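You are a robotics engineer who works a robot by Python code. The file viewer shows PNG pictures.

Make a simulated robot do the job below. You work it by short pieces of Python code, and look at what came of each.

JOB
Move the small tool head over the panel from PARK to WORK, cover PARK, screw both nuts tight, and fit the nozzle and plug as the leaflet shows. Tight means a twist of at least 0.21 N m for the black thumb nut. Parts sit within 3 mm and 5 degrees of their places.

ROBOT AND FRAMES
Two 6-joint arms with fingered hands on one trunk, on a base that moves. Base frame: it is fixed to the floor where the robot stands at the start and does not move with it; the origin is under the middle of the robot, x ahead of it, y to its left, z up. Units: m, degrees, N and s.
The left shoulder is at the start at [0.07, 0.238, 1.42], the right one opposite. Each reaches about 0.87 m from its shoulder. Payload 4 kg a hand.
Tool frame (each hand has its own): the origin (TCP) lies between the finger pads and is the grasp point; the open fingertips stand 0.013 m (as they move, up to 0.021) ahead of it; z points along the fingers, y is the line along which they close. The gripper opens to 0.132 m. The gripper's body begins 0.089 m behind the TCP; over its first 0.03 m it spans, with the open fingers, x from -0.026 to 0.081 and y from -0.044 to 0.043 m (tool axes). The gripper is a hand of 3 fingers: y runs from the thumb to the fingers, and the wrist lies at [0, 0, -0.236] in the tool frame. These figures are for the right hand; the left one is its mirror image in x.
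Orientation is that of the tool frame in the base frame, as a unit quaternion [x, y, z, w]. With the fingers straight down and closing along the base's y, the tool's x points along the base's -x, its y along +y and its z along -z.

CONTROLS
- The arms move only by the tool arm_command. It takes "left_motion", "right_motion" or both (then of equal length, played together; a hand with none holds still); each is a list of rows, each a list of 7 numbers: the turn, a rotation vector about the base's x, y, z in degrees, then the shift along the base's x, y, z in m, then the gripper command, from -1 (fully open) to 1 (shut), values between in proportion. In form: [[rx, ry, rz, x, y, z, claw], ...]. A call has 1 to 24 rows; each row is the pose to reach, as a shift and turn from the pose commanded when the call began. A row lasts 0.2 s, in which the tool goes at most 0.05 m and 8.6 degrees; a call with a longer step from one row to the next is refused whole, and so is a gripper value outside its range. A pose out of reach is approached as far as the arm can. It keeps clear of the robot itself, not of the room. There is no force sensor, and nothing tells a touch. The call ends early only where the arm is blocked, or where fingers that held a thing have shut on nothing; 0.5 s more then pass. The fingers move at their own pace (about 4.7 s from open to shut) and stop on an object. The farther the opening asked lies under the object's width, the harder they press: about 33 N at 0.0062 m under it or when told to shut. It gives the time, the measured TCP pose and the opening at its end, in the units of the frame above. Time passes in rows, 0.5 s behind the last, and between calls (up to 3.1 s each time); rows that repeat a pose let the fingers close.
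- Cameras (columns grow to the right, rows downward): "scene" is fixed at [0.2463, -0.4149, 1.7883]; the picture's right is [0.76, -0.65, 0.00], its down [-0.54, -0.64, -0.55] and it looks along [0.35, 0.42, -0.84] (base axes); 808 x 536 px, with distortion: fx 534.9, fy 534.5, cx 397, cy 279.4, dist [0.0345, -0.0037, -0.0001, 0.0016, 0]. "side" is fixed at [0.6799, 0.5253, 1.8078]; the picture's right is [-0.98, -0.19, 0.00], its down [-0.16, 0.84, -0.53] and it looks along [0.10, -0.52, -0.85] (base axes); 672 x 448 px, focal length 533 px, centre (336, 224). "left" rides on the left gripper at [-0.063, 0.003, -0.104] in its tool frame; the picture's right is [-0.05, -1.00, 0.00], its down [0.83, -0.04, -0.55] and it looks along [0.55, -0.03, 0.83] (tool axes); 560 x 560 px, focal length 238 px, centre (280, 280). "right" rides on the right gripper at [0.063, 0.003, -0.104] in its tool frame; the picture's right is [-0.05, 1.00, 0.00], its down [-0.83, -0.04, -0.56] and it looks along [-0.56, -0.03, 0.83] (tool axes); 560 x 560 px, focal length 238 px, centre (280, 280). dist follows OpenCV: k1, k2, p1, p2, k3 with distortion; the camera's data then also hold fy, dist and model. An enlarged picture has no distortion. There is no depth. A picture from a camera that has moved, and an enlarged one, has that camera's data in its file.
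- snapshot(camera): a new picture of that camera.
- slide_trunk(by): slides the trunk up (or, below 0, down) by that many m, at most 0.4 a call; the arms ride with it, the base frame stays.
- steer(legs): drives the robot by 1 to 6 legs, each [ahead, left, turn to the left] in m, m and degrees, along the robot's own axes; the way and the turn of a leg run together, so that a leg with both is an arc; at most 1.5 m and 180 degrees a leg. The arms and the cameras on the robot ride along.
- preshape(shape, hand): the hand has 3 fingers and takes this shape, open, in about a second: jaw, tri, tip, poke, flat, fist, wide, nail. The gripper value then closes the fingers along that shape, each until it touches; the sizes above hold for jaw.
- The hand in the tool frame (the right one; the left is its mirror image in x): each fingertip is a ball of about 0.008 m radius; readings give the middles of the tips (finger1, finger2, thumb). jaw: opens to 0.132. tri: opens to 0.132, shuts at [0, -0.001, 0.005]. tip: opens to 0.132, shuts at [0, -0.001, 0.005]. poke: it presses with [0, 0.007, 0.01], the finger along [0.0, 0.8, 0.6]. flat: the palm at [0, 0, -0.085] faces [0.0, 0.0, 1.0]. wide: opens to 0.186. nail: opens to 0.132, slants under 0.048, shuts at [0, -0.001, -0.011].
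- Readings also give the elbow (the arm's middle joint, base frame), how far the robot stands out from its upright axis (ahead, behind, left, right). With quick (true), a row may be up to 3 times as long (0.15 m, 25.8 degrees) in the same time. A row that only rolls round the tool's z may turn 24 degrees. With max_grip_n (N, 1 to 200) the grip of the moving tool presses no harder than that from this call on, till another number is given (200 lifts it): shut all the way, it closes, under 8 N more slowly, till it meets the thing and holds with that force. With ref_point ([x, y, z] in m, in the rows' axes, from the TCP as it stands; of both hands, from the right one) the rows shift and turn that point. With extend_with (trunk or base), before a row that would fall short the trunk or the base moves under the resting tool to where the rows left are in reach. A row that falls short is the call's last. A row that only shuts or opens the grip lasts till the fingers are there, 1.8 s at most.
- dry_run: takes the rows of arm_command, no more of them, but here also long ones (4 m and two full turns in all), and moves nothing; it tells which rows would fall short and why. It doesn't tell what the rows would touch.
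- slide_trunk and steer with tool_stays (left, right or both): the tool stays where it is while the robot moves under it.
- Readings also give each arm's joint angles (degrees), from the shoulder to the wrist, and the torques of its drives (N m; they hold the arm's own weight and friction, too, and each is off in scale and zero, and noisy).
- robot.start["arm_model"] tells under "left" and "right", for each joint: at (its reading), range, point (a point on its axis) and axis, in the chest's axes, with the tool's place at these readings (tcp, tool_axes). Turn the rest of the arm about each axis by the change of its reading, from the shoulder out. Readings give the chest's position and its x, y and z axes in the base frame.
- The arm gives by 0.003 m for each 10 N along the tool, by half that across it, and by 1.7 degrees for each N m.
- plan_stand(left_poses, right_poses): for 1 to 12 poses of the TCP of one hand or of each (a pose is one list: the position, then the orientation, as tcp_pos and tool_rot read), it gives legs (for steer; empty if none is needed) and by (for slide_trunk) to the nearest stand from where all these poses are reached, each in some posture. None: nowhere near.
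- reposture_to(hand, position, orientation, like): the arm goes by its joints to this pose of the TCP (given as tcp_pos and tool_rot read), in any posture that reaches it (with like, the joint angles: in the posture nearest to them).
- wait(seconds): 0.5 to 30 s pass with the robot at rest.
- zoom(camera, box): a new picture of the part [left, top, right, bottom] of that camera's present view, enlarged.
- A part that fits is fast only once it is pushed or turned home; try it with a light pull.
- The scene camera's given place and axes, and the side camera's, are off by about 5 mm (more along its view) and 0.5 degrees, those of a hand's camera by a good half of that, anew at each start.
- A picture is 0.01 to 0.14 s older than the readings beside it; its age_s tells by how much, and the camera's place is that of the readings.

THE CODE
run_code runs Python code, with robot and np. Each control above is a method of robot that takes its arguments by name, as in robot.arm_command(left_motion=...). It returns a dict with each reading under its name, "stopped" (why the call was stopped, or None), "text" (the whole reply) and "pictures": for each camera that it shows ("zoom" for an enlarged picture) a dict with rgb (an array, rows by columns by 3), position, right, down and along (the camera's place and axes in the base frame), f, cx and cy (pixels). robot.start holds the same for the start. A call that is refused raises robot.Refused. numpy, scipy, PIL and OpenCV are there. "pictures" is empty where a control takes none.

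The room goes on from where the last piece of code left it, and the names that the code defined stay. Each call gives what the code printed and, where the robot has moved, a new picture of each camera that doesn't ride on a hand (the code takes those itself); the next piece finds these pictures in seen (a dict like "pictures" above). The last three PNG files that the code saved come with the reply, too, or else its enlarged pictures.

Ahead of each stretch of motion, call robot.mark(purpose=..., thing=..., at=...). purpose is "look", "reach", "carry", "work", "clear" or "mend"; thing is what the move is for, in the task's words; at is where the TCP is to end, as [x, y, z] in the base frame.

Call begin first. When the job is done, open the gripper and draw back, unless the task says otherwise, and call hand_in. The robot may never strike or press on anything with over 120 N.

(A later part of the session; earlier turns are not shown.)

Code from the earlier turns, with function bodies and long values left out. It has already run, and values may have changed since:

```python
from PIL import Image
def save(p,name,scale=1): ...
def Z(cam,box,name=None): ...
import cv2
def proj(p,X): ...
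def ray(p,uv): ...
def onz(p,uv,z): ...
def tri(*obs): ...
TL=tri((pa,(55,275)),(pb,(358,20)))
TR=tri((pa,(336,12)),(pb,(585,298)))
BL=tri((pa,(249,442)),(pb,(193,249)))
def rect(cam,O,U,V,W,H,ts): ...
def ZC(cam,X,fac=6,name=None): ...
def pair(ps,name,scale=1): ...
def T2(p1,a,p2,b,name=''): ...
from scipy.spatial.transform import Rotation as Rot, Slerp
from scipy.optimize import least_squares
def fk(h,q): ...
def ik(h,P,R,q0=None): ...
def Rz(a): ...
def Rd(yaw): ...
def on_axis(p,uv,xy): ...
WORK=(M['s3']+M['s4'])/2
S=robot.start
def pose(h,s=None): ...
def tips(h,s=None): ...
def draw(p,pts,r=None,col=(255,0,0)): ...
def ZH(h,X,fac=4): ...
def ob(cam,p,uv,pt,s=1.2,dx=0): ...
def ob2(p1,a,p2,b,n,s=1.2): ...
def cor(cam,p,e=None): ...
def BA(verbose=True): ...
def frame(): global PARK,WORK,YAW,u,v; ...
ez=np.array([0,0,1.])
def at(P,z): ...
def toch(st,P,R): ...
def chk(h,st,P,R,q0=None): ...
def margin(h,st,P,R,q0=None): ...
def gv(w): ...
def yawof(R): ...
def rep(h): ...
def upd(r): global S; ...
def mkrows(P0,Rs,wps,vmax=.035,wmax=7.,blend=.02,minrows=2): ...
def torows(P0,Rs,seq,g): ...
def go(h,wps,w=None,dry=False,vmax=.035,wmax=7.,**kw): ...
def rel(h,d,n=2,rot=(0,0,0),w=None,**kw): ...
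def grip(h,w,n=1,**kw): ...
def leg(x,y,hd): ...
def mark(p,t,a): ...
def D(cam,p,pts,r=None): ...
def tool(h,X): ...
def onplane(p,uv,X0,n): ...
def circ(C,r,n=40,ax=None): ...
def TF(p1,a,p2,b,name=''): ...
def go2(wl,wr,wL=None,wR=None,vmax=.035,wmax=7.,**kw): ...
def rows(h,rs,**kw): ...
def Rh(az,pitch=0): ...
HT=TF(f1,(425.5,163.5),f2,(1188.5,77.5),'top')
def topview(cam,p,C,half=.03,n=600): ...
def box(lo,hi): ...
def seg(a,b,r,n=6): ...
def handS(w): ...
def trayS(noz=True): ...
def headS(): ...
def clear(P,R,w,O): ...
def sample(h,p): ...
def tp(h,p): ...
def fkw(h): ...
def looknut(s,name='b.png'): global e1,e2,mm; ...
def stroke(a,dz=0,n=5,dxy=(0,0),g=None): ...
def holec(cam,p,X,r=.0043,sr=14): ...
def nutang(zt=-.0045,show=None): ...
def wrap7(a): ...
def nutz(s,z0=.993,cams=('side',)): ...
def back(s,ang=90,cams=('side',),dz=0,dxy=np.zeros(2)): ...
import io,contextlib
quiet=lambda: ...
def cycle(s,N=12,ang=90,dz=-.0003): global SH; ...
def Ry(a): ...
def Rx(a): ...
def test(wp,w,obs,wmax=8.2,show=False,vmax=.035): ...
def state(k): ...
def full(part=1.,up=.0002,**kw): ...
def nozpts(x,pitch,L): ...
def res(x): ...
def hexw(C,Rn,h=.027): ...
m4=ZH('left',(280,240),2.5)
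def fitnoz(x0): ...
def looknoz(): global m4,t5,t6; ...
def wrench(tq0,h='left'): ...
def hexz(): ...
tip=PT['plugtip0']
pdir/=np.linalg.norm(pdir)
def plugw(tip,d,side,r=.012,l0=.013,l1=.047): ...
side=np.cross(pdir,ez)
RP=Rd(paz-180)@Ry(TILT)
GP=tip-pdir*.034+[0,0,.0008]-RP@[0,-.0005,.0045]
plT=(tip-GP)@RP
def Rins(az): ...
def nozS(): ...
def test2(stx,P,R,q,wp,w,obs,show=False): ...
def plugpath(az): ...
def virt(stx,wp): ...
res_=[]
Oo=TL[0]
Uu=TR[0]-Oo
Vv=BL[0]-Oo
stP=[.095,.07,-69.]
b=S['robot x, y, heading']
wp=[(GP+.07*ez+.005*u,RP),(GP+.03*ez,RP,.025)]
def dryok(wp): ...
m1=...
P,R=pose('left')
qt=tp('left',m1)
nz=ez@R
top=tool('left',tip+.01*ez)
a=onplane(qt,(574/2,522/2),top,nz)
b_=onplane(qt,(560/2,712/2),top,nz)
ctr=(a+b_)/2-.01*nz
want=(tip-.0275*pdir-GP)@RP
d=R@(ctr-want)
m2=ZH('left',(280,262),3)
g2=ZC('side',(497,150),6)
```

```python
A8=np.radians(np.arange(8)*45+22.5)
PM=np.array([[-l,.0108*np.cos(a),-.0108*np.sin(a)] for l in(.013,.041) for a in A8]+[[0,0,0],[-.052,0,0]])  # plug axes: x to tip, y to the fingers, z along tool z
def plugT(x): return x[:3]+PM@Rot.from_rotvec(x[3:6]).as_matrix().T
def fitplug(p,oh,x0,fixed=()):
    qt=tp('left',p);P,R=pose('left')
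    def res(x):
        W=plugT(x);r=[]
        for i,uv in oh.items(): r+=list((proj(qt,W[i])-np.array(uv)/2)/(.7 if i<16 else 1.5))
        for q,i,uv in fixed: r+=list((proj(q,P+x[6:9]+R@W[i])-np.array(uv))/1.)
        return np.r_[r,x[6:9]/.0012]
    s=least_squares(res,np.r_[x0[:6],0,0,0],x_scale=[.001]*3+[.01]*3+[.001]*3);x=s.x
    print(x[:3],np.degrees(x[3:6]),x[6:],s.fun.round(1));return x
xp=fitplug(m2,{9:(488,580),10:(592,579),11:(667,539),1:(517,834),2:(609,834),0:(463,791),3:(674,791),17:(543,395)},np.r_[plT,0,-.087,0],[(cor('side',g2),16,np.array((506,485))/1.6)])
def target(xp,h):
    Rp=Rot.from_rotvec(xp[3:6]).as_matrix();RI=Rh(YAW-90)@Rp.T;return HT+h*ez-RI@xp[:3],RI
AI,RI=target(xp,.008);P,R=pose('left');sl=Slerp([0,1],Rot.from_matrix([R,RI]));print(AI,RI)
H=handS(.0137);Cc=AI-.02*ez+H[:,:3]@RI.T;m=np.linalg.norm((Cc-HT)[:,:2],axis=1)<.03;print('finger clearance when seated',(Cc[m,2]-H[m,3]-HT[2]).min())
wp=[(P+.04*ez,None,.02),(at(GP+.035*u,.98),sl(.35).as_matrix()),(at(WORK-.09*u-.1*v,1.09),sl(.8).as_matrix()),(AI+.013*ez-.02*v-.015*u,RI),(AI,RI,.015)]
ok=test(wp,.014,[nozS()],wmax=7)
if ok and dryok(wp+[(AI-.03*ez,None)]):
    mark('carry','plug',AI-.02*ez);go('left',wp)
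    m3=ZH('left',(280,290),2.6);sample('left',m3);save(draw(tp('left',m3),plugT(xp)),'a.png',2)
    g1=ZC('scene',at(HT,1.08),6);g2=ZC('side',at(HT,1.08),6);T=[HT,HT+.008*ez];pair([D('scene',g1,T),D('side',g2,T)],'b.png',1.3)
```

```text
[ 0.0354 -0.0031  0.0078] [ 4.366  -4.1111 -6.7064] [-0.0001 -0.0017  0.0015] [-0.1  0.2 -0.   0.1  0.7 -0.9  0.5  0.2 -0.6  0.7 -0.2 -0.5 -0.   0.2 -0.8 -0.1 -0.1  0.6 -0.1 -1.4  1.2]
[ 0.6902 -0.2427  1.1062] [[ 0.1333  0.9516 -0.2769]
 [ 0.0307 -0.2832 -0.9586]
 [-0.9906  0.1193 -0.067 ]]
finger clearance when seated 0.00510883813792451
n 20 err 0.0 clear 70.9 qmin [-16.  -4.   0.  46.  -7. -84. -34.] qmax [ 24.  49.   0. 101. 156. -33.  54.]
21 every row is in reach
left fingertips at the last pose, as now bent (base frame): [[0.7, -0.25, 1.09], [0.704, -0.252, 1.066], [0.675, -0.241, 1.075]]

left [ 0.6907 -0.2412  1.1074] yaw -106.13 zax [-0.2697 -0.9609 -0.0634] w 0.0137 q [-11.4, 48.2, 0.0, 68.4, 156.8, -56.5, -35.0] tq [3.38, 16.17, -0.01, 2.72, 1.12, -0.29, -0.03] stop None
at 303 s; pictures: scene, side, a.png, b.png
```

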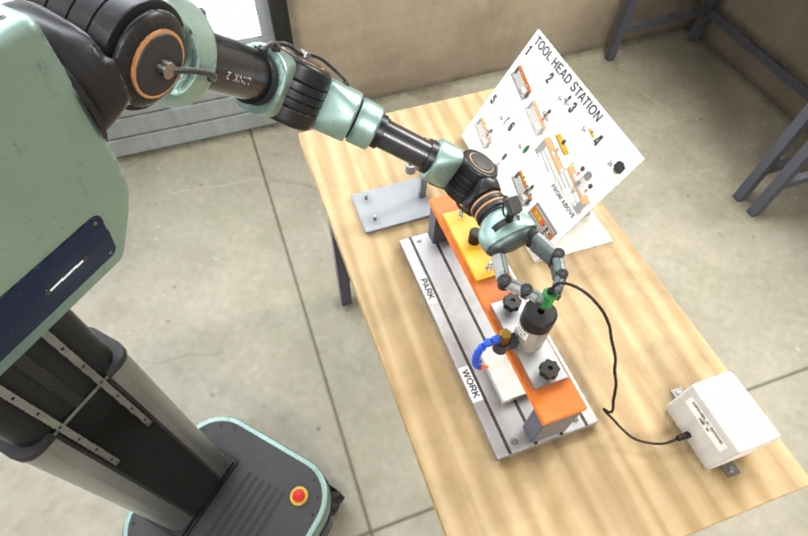

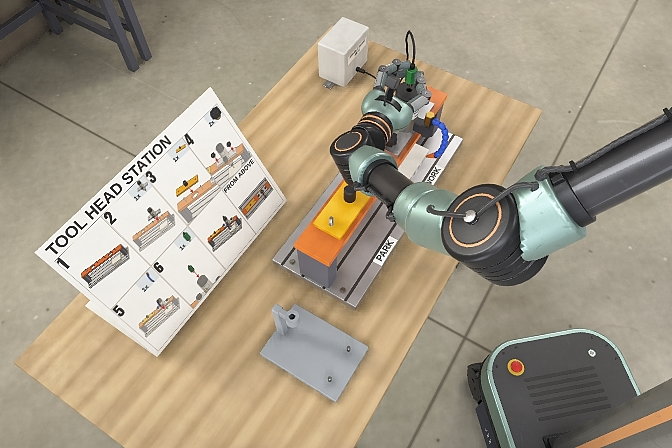

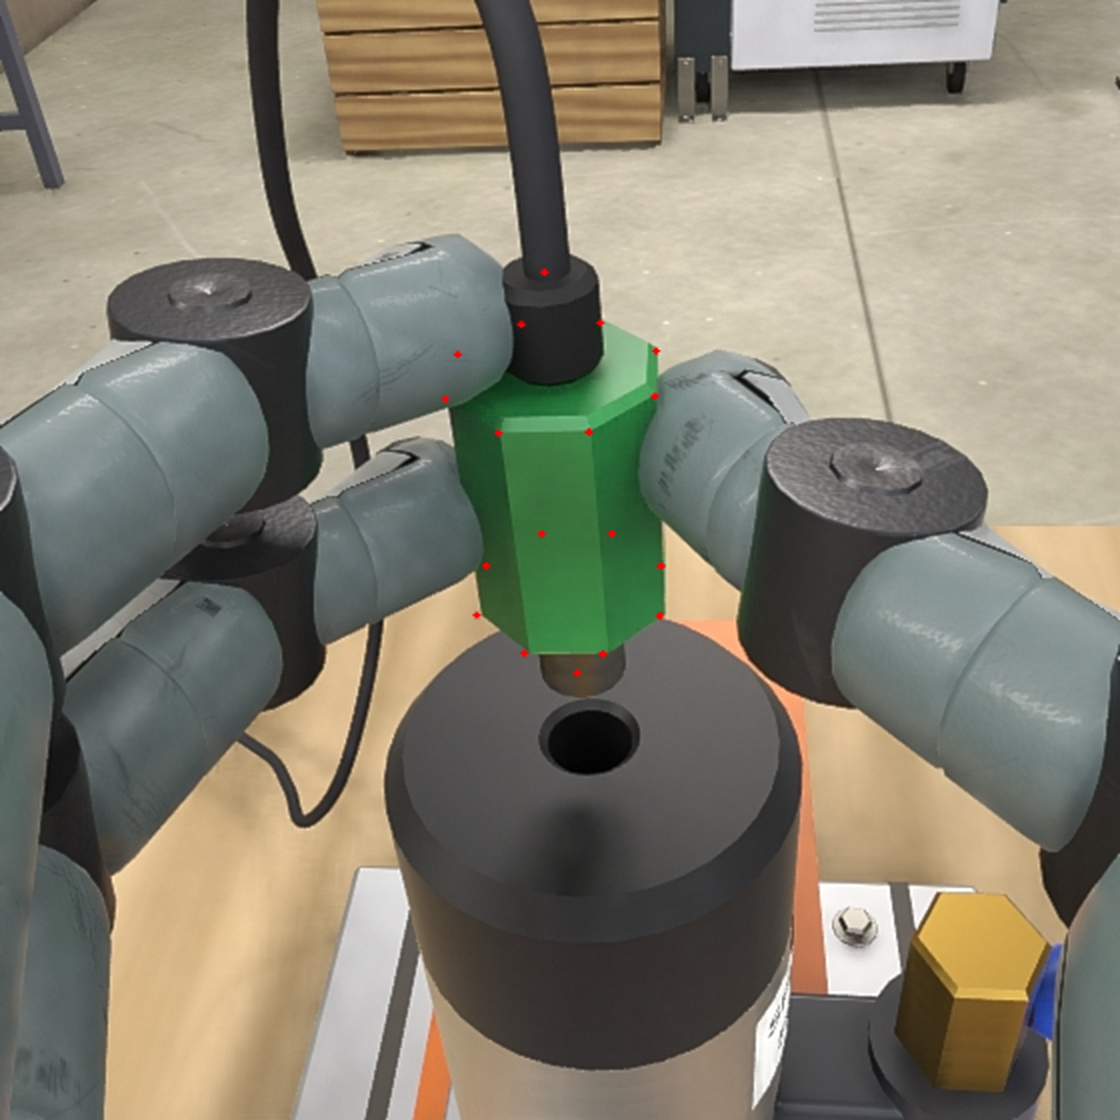

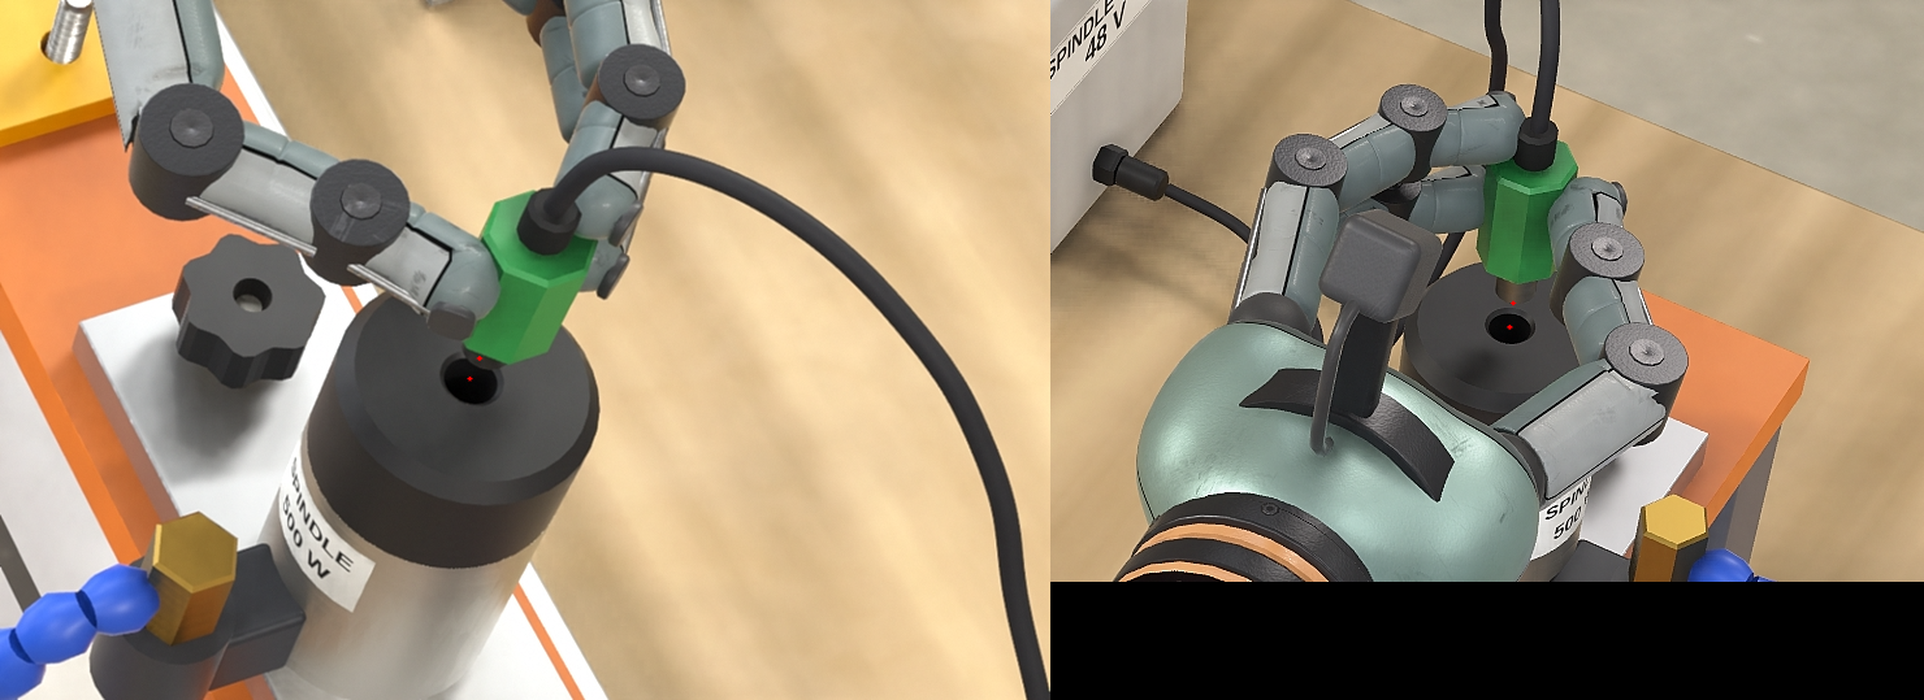

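```python
RPW=Rh(YAW-90)
def plugW(x): return x[:3]+PM@(Rot.from_rotvec(x[3:6]).as_matrix()@RPW).T
def fitW(osc,osd,oh,sock,mh):
    qs=cor('scene',g1);qd=cor('side',g2);qh=cor('left',mh)
    def res(x):
        W=plugW(x);r=[]
        for i,p in osc.items(): r+=list((proj(qs,W[i])-np.array(p)/1.3)/1.2)
        for i,p in osd.items(): r+=list((proj(qd,W[i])-(np.array(p)/1.3-[808,0]))/1.2)
        for i,p in oh.items(): r+=list((proj(qh,W[i]+x[6:9])-np.array(p)/2)/(.7 if i<16 else 1.3))
        if sock: r+=list((proj(qh,HT+x[6:9])-np.array(sock)/2)/.7)
        return np.r_[r,x[6:9]/.001]
    s=least_squares(res,np.r_[HT+.008*ez,np.zeros(6)],x_scale=[.001]*3+[.01]*3+[.001]*3,loss='soft_l1');x=s.x
    print('tip',x[:3]-HT,'rot',np.degrees(x[3:6]),x[6:],s.fun.round(1));return x
xw=fitW({13:(543,289),14:(583,275),5:(510,363),6:(547,352),16:(483,351),17:(553,209)},{9:(1497,184),10:(1528,195),11:(1560,191),1:(1490,275),2:(1519,284),3:(1550,277),16:(1515,292),17:(1539,131)},{9:(502,433),10:(592,432),11:(657,396),12:(659,350),1:(529,653),2:(607,654),0:(481,614),3:(664,615),16:(583,669),17:(547,269)},(590,735),m3)
W=plugW(xw);pair([D('scene',g1,W),D('side',g2,W)],'b.png',1.3)
```

```text
tip [ 0.0001 -0.0003  0.011 ] rot [-0.2765  0.4685  0.5342] [-0.      0.0005 -0.0023] [ 0.6 -0.2  0.1  0.5 -2.   1.4 -1.2  0.4  0.8  0.1 -0.6 -0.9 -0.2  0.1 -0.   1.   0.9 -0.5 -3.  -1.7 -2.1  0.4 -1.1  0.9 -0.8  0.5 -1.6 -1.4 -0.1
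  0.4  0.1  0.   0.6 -0.4  0.  -0.2 -0.1 -0.4  0.3 -1.   0.   0.3  0.1 -0.5 -0.5  0.9 -0.2  1.2 -1.2  1.1 -0.   0.5 -2.3]
at 303 s; pictures: b.png
```

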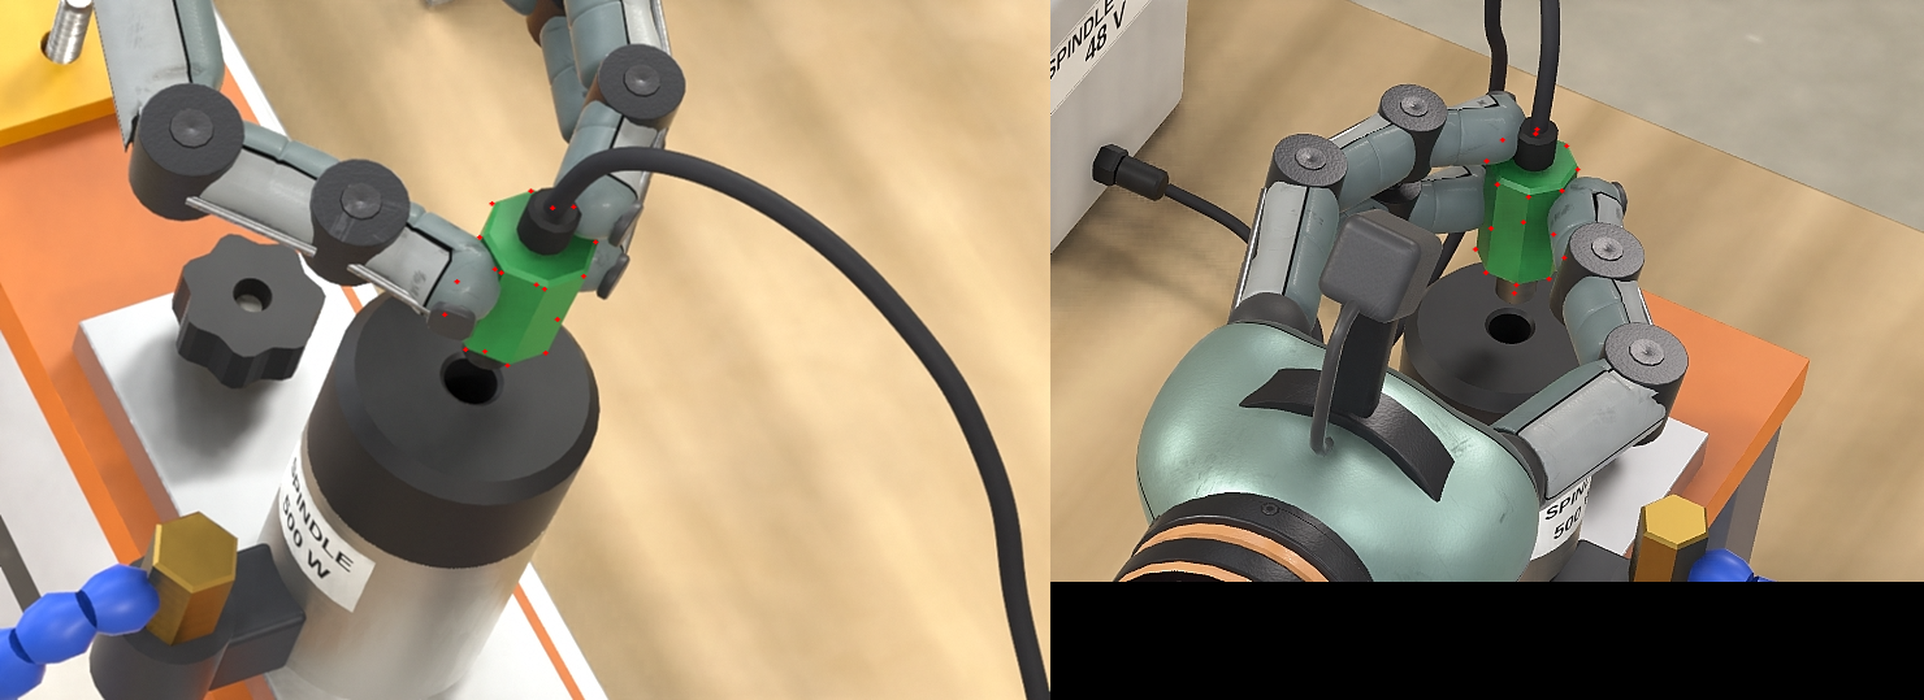

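```python
tq0=np.array(S['left_joint torques']);P,R=pose('left')
mark('work','plug',P-.023*ez)
rows('left',[[0,0,0,-.0001,.0003,-z] for z in [.004,.008,.011,.0135,.016,.019,.0215,.0235]],max_grip_n=30)
def lookplug():
    global g1,g2,m4
    Wt=plugW(np.r_[HT-.012*ez,0,0,0])
    m4=ZH('left',(280,290),2.6);save(draw(tp('left',m4),plugT(xp)),'a.png',2)
    g1=ZC('scene',at(HT,1.08),6);g2=ZC('side',at(HT,1.08),6);pair([D('scene',g1,Wt[[4,5,6,12,13,14,17]]),D('side',g2,Wt[[1,2,3,9,10,11,17]])],'b.png',1.3)
lookplug();print(wrench(tq0))
```

```text
left [ 0.6913 -0.2425  1.0874] yaw -106.18 zax [-0.2712 -0.9608 -0.057 ] w 0.0142 q [-7.8, 44.7, 0.0, 62.5, 153.3, -60.2, -36.0] tq [0.8, 11.21, 0.13, 0.79, -1.69, 0.21, 0.04] stop None
[ -4.8  -6.2 -13.1]
at 305 s; pictures: scene, side, a.png, b.png
```

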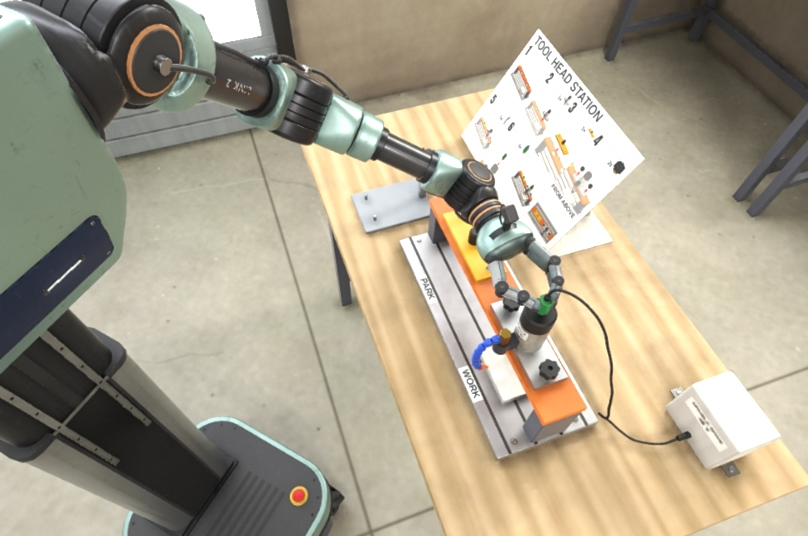

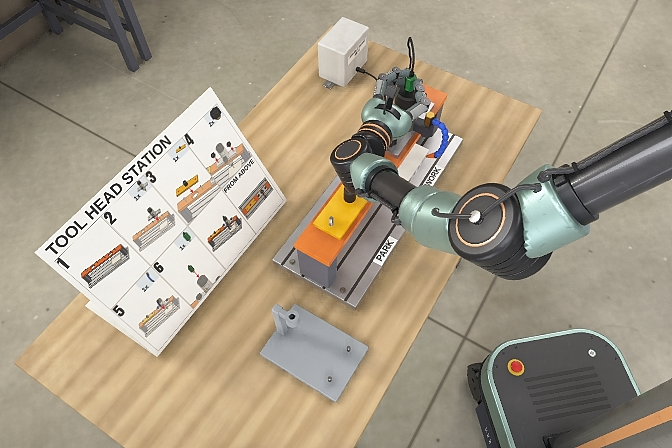

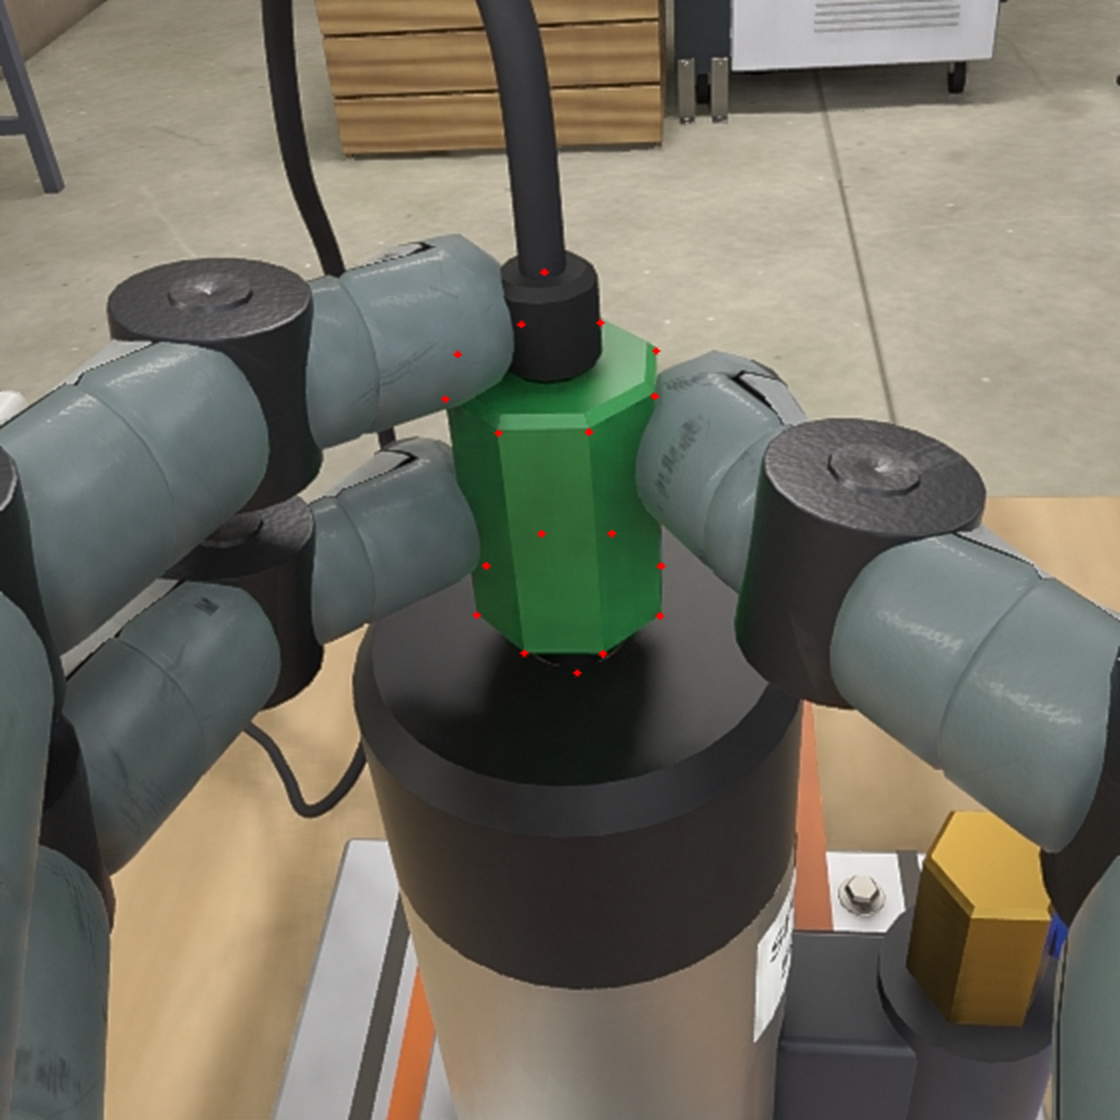

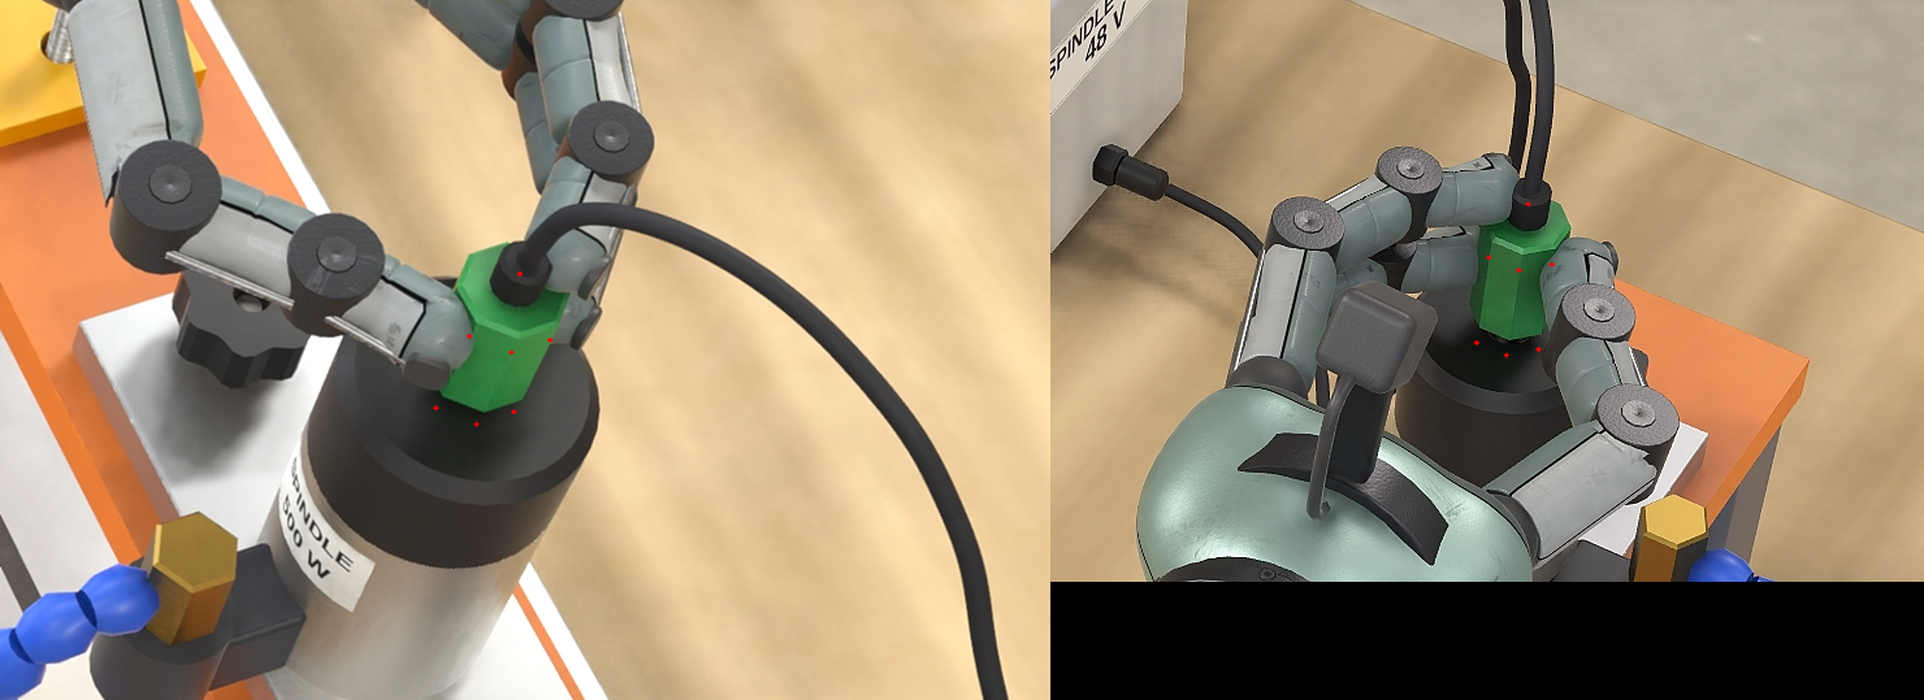

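```python
xw=fitW({13:(517,339),14:(556,326),5:(484,411),6:(521,399),17:(526,261)},{9:(1492,241),10:(1523,253),1:(1481,329),2:(1510,340),3:(1542,334),17:(1533,188)},{9:(499,431),10:(589,430),11:(655,394),12:(657,348),1:(524,652),2:(602,653),0:(476,613),3:(660,614)},None,m4)
tpl=g1['rgb'][250:305,365:425].astype('uint8').copy();z_ref=xw[2]-HT[2];X14=plugW(xw)[13]
def plugz():
    p=ZC('scene',at(HT,1.08),6);a=cv2.resize(p['rgb'][200:360,320:470].astype('uint8'),None,fx=4,fy=4);t=cv2.resize(tpl,None,fx=4,fy=4)
    r=cv2.matchTemplate(a,t,cv2.TM_CCOEFF_NORMED);j,i=np.unravel_index(r.argmax(),r.shape);d=np.array([320+i/4-365,200+j/4-250])
    q=cor('scene',p);g=(proj(q,X14+.001*ez)-proj(q,X14));return round(z_ref*1000+d@g/(g@g),2),round(float(r.max()),2)
print(plugz())
for i in range(5):
    with quiet(): rel('left',-.002*ez+(.0006*v if i<2 else 0),1)
    Fz=wrench(tq0);z=plugz();print(i,pose('left')[0],z,Fz,S['left_joint torques'],S['stopped'])
    if Fz[2]<-26 or S['stopped']: break
lookplug()
```

```text
tip [-0.0001 -0.0005 -0.0068] rot [-0.6151 -0.3764  0.5303] [ 0.002  -0.     -0.0031] [-0.1  0.2 -0.2  0.2 -0.4  0.9  0.   0.4 -1.3 -0.6  0.1  0.3 -0.1  0.8 -1.  -1.7 -0.4 -0.7 -0.4 -0.6 -0.7 -0.2 -0.3 -0.3  0.2 -0.3  0.1 -0.2 -0.4
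  0.3  0.   0.   0.6 -0.4  0.   0.6 -0.1  0.3  2.  -0.  -3.1]
(np.float64(-6.77), 1.0)
0 [ 0.6905 -0.2419  1.0885] (np.float64(-7.36), 0.99) [ -5.   -6.6 -15.9] [-0.05, 10.88, -0.14, -0.01, -2.41, 0.47, -0.02] None
1 [ 0.6905 -0.2432  1.0833] (np.float64(-10.14), 0.97) [ -4.7  -4.3 -12.2] [-0.26, 11.87, 0.12, 0.84, -1.56, 0.23, 0.01] None
2 [ 0.6896 -0.2426  1.0826] (np.float64(-11.32), 0.96) [ -6.1  -6.2 -14.7] [0.0, 10.8, 0.09, 0.59, -2.29, 0.17, 0.01] None
3 [ 0.6897 -0.2426  1.0825] (np.float64(-11.47), 0.96) [ -6.2  -7.1 -18.1] [-0.89, 9.84, -0.11, -0.37, -2.92, 0.51, 0.05] None
4 [ 0.6896 -0.2427  1.0823] (np.float64(-11.47), 0.96) [ -6.8  -8.2 -22.1] [-2.77, 9.14, 0.13, -1.04, -3.75, 1.03, -0.01] None
at 308 s; pictures: scene, side, a.png, b.png
```

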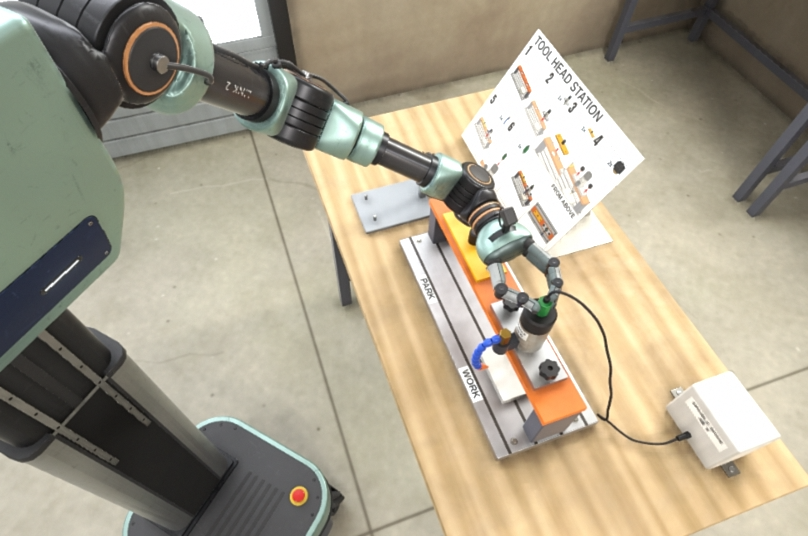

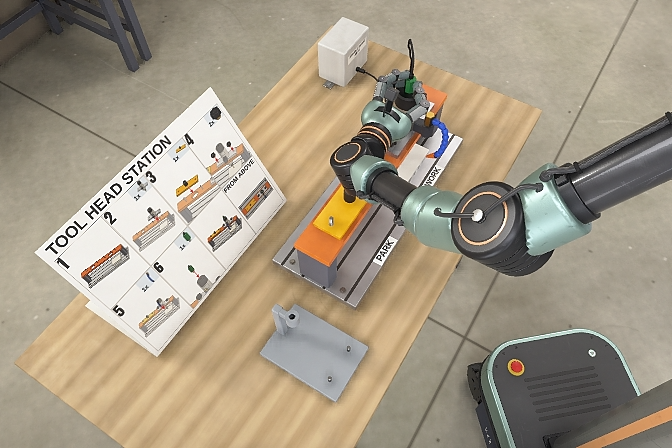

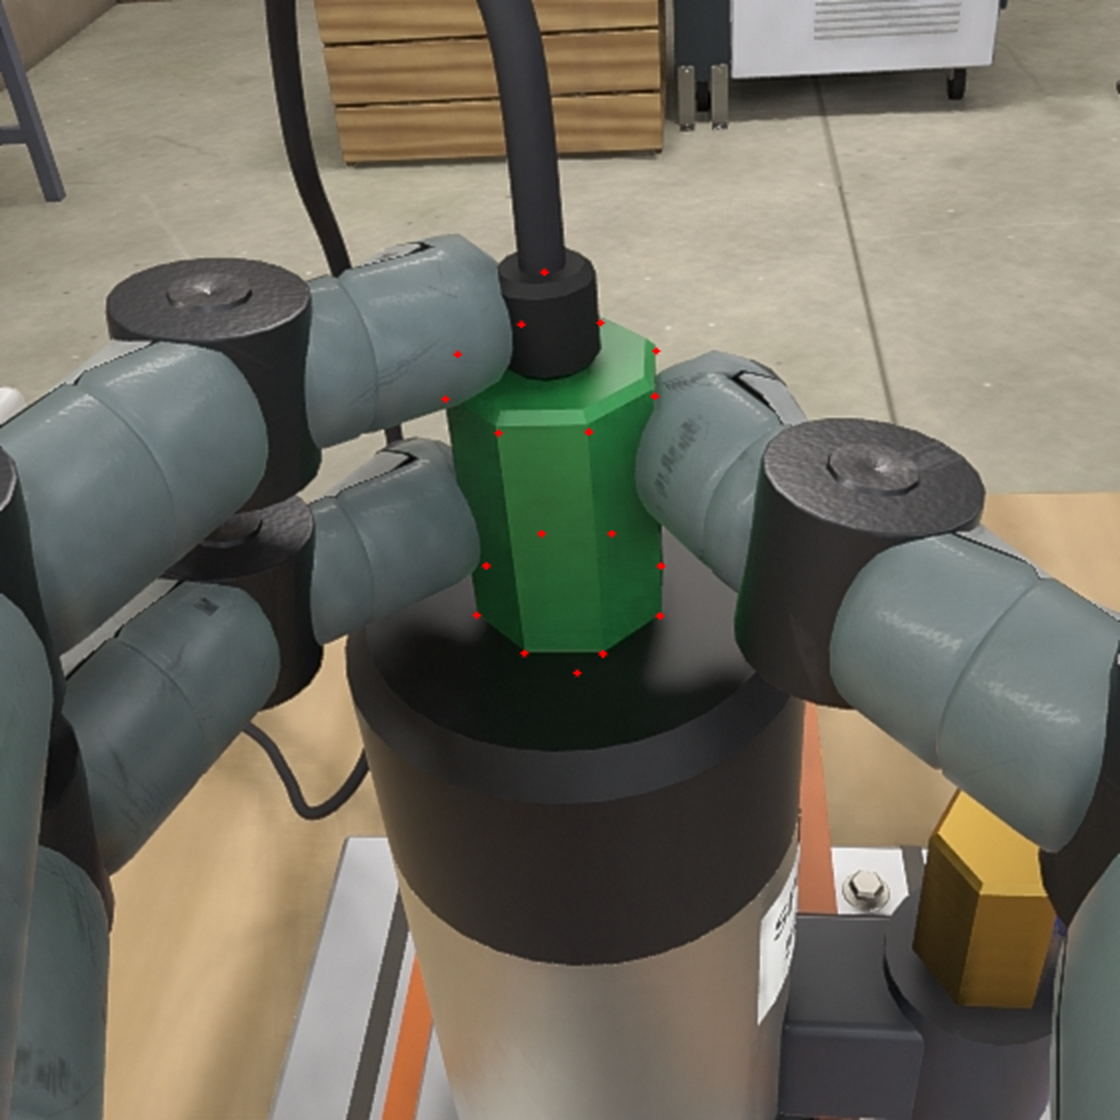

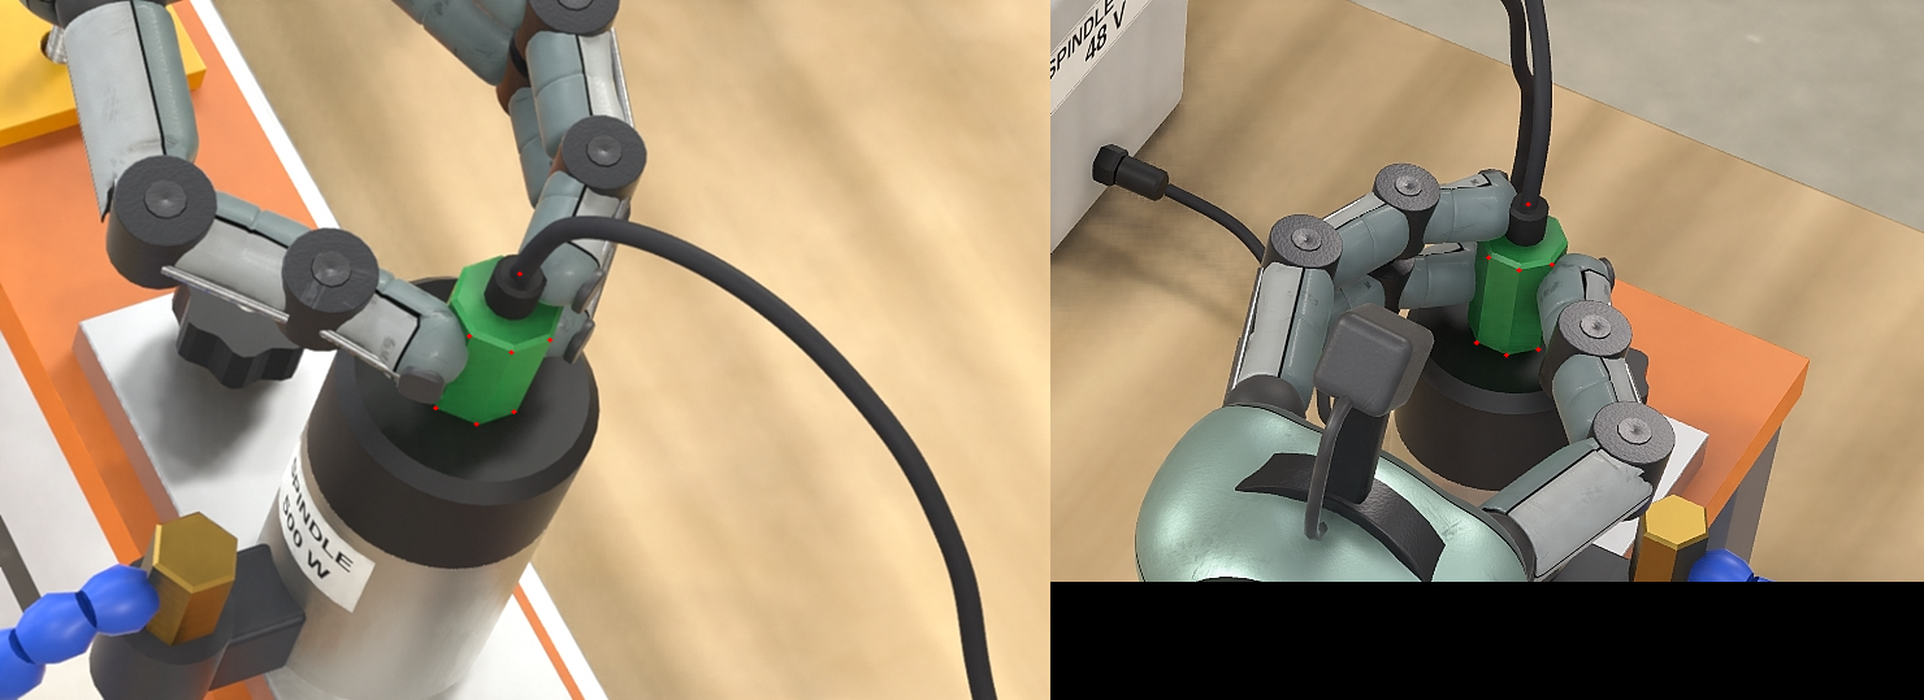

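```python
rel('left',.012*ez-.0006*v,4);print(plugz(),wrench(tq0))
```

```text
left [ 0.6896 -0.2426  1.0831] yaw -106.25 zax [-0.2715 -0.9602 -0.0655] w 0.0144 q [-8.2, 44.7, 0.0, 62.9, 153.2, -59.8, -36.0] tq [4.42, 16.27, 0.02, 3.22, 1.75, -0.48, 0.03] stop None
(np.float64(-11.57), 0.96) [0.5 0.  2.3]
at 309 s; pictures: scene, side, 653_zoom.png
```

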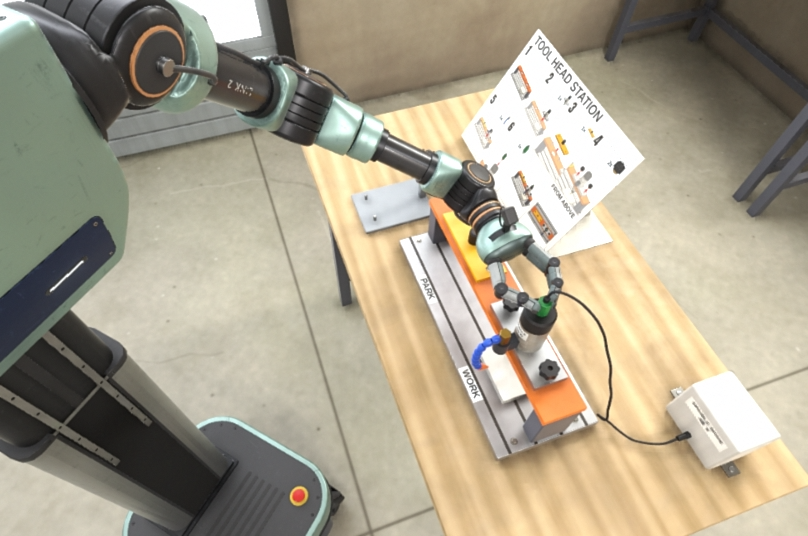

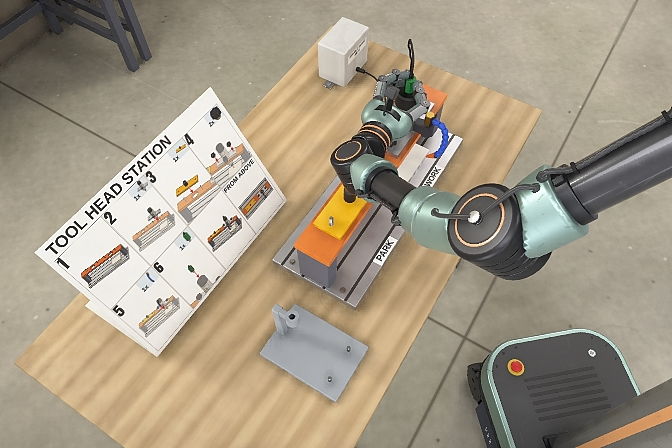

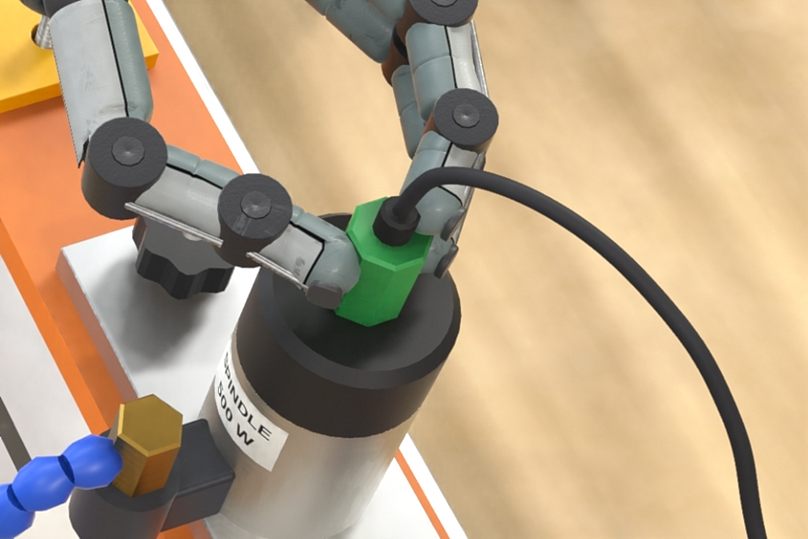

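```python
rel('left',.001*ez,1);z=plugz();print(z,wrench(tq0))
P,R=pose('left')
wp=[(P+.04*v+.015*ez,None,.02),(P+.07*v-.04*u+.06*ez,sl(.85).as_matrix()),(P+.06*v-.13*u+.08*ez,sl(.65).as_matrix())]
ok=test(wp,.05,[nozS()],wmax=7) and dryok(wp)
if z[0]<-11.2 and ok:
    mark('clear','plug',wp[-1][0])
    rows('left',[[0,0,0,0,0,-.002,1],[0,0,0,0,0,-.002,gv(.045)]])
    go('left',wp,w=.09);lookplug()
```

```text
left [ 0.69   -0.2421  1.0842] yaw -106.14 zax [-0.2694 -0.9607 -0.0673] w 0.0139 q [-8.4, 44.8, 0.0, 63.0, 153.3, -59.6, -36.0] tq [5.35, 17.58, -0.02, 4.03, 2.65, -0.85, 0.0] stop None
(np.float64(-11.42), 0.96) [1.4 2.2 6.9]
n 9 err 0.0933 clear 49.7 qmin [-40.  45.   0.  61. 154. -62. -38.] qmax [ -8.  83.   0.  95. 164. -40. -20.]
at 309 s; pictures: scene, side, 656_zoom.png
```

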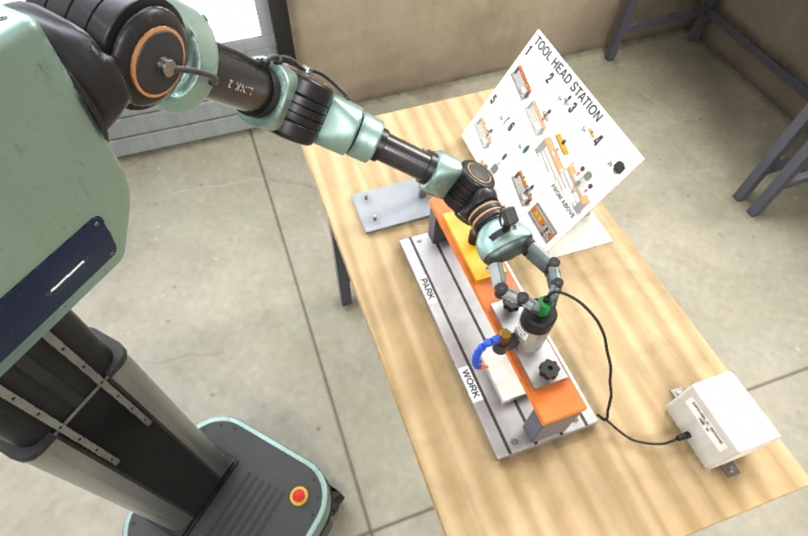

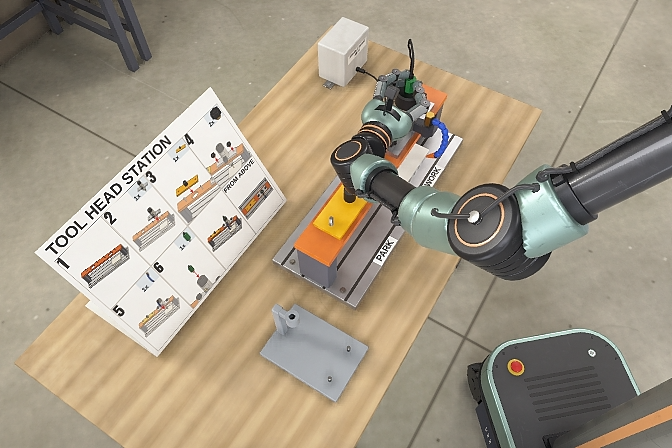

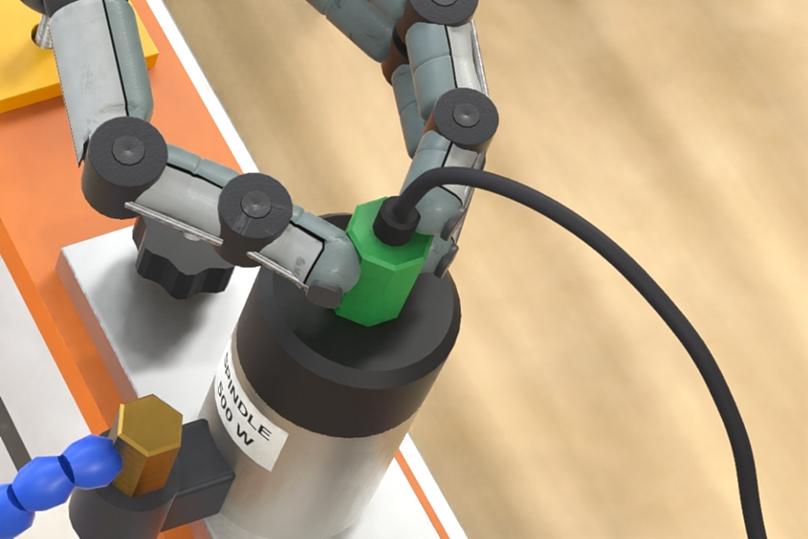

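```python
plugS=np.array(seg(HT+.008*ez,HT+.025*ez,.011)+seg(HT+.03*ez,HT+.07*ez,.005))
ok=False
for a1,a2 in[(-6,-10),(-10,-15),(-14,-22)]:
    wp=[(P+.032*v+.008*ez,Rz(a1)@R,.018),(P+.036*v-.06*u+.018*ez,Rz(a2)@sl(.9).as_matrix()),(P-.01*v-.19*u+.01*ez,Rz(a2)@sl(.75).as_matrix())]
    ok=test(wp,.05,[nozS(),plugS],wmax=7) and dryok(wp)
    if ok: break
if ok:
    mark('clear','plug',wp[-1][0])
    rows('left',[[0,0,0,0,0,-.0025,1],[0,0,0,0,0,-.0025,gv(.05)]])
    go('left',wp,w=.09);lookplug()
```

```text
n 10 err 0.0083 clear 14.4 qmin [-46.  45.   0.  56. 152. -69. -38.] qmax [ -6.  70.   0. 112. 164. -20. -34.]
n 10 err 0.0009 clear 12.5 qmin [-46.  45.   0.  53. 147. -76. -38.] qmax [ -3.  73.   0. 111. 164. -25. -32.]
10 every row is in reach
left fingertips at the last pose, as now bent (base frame): [[0.514, -0.198, 1.107], [0.523, -0.192, 1.085], [0.496, -0.178, 1.094]]

left [ 0.6897 -0.2419  1.0842] yaw -106.24 zax [-0.2717 -0.9603 -0.0632] w 0.0501 q [-8.0, 44.6, 0.0, 62.5, 153.1, -60.0, -36.0] tq [3.62, 14.81, -0.09, 2.8, 0.91, -0.32, -0.05] stop None
left [ 0.5094 -0.1828  1.0935] yaw -123.33 zax [-0.4562 -0.7698 -0.4464] w 0.0883 q [-45.9, 72.7, 0.0, 111.5, 162.2, -24.2, -36.6] tq [1.74, 10.23, -0.13, 2.11, 0.36, -0.27, -0.03] stop None
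at 313 s; pictures: scene, side, a.png, b.png
```

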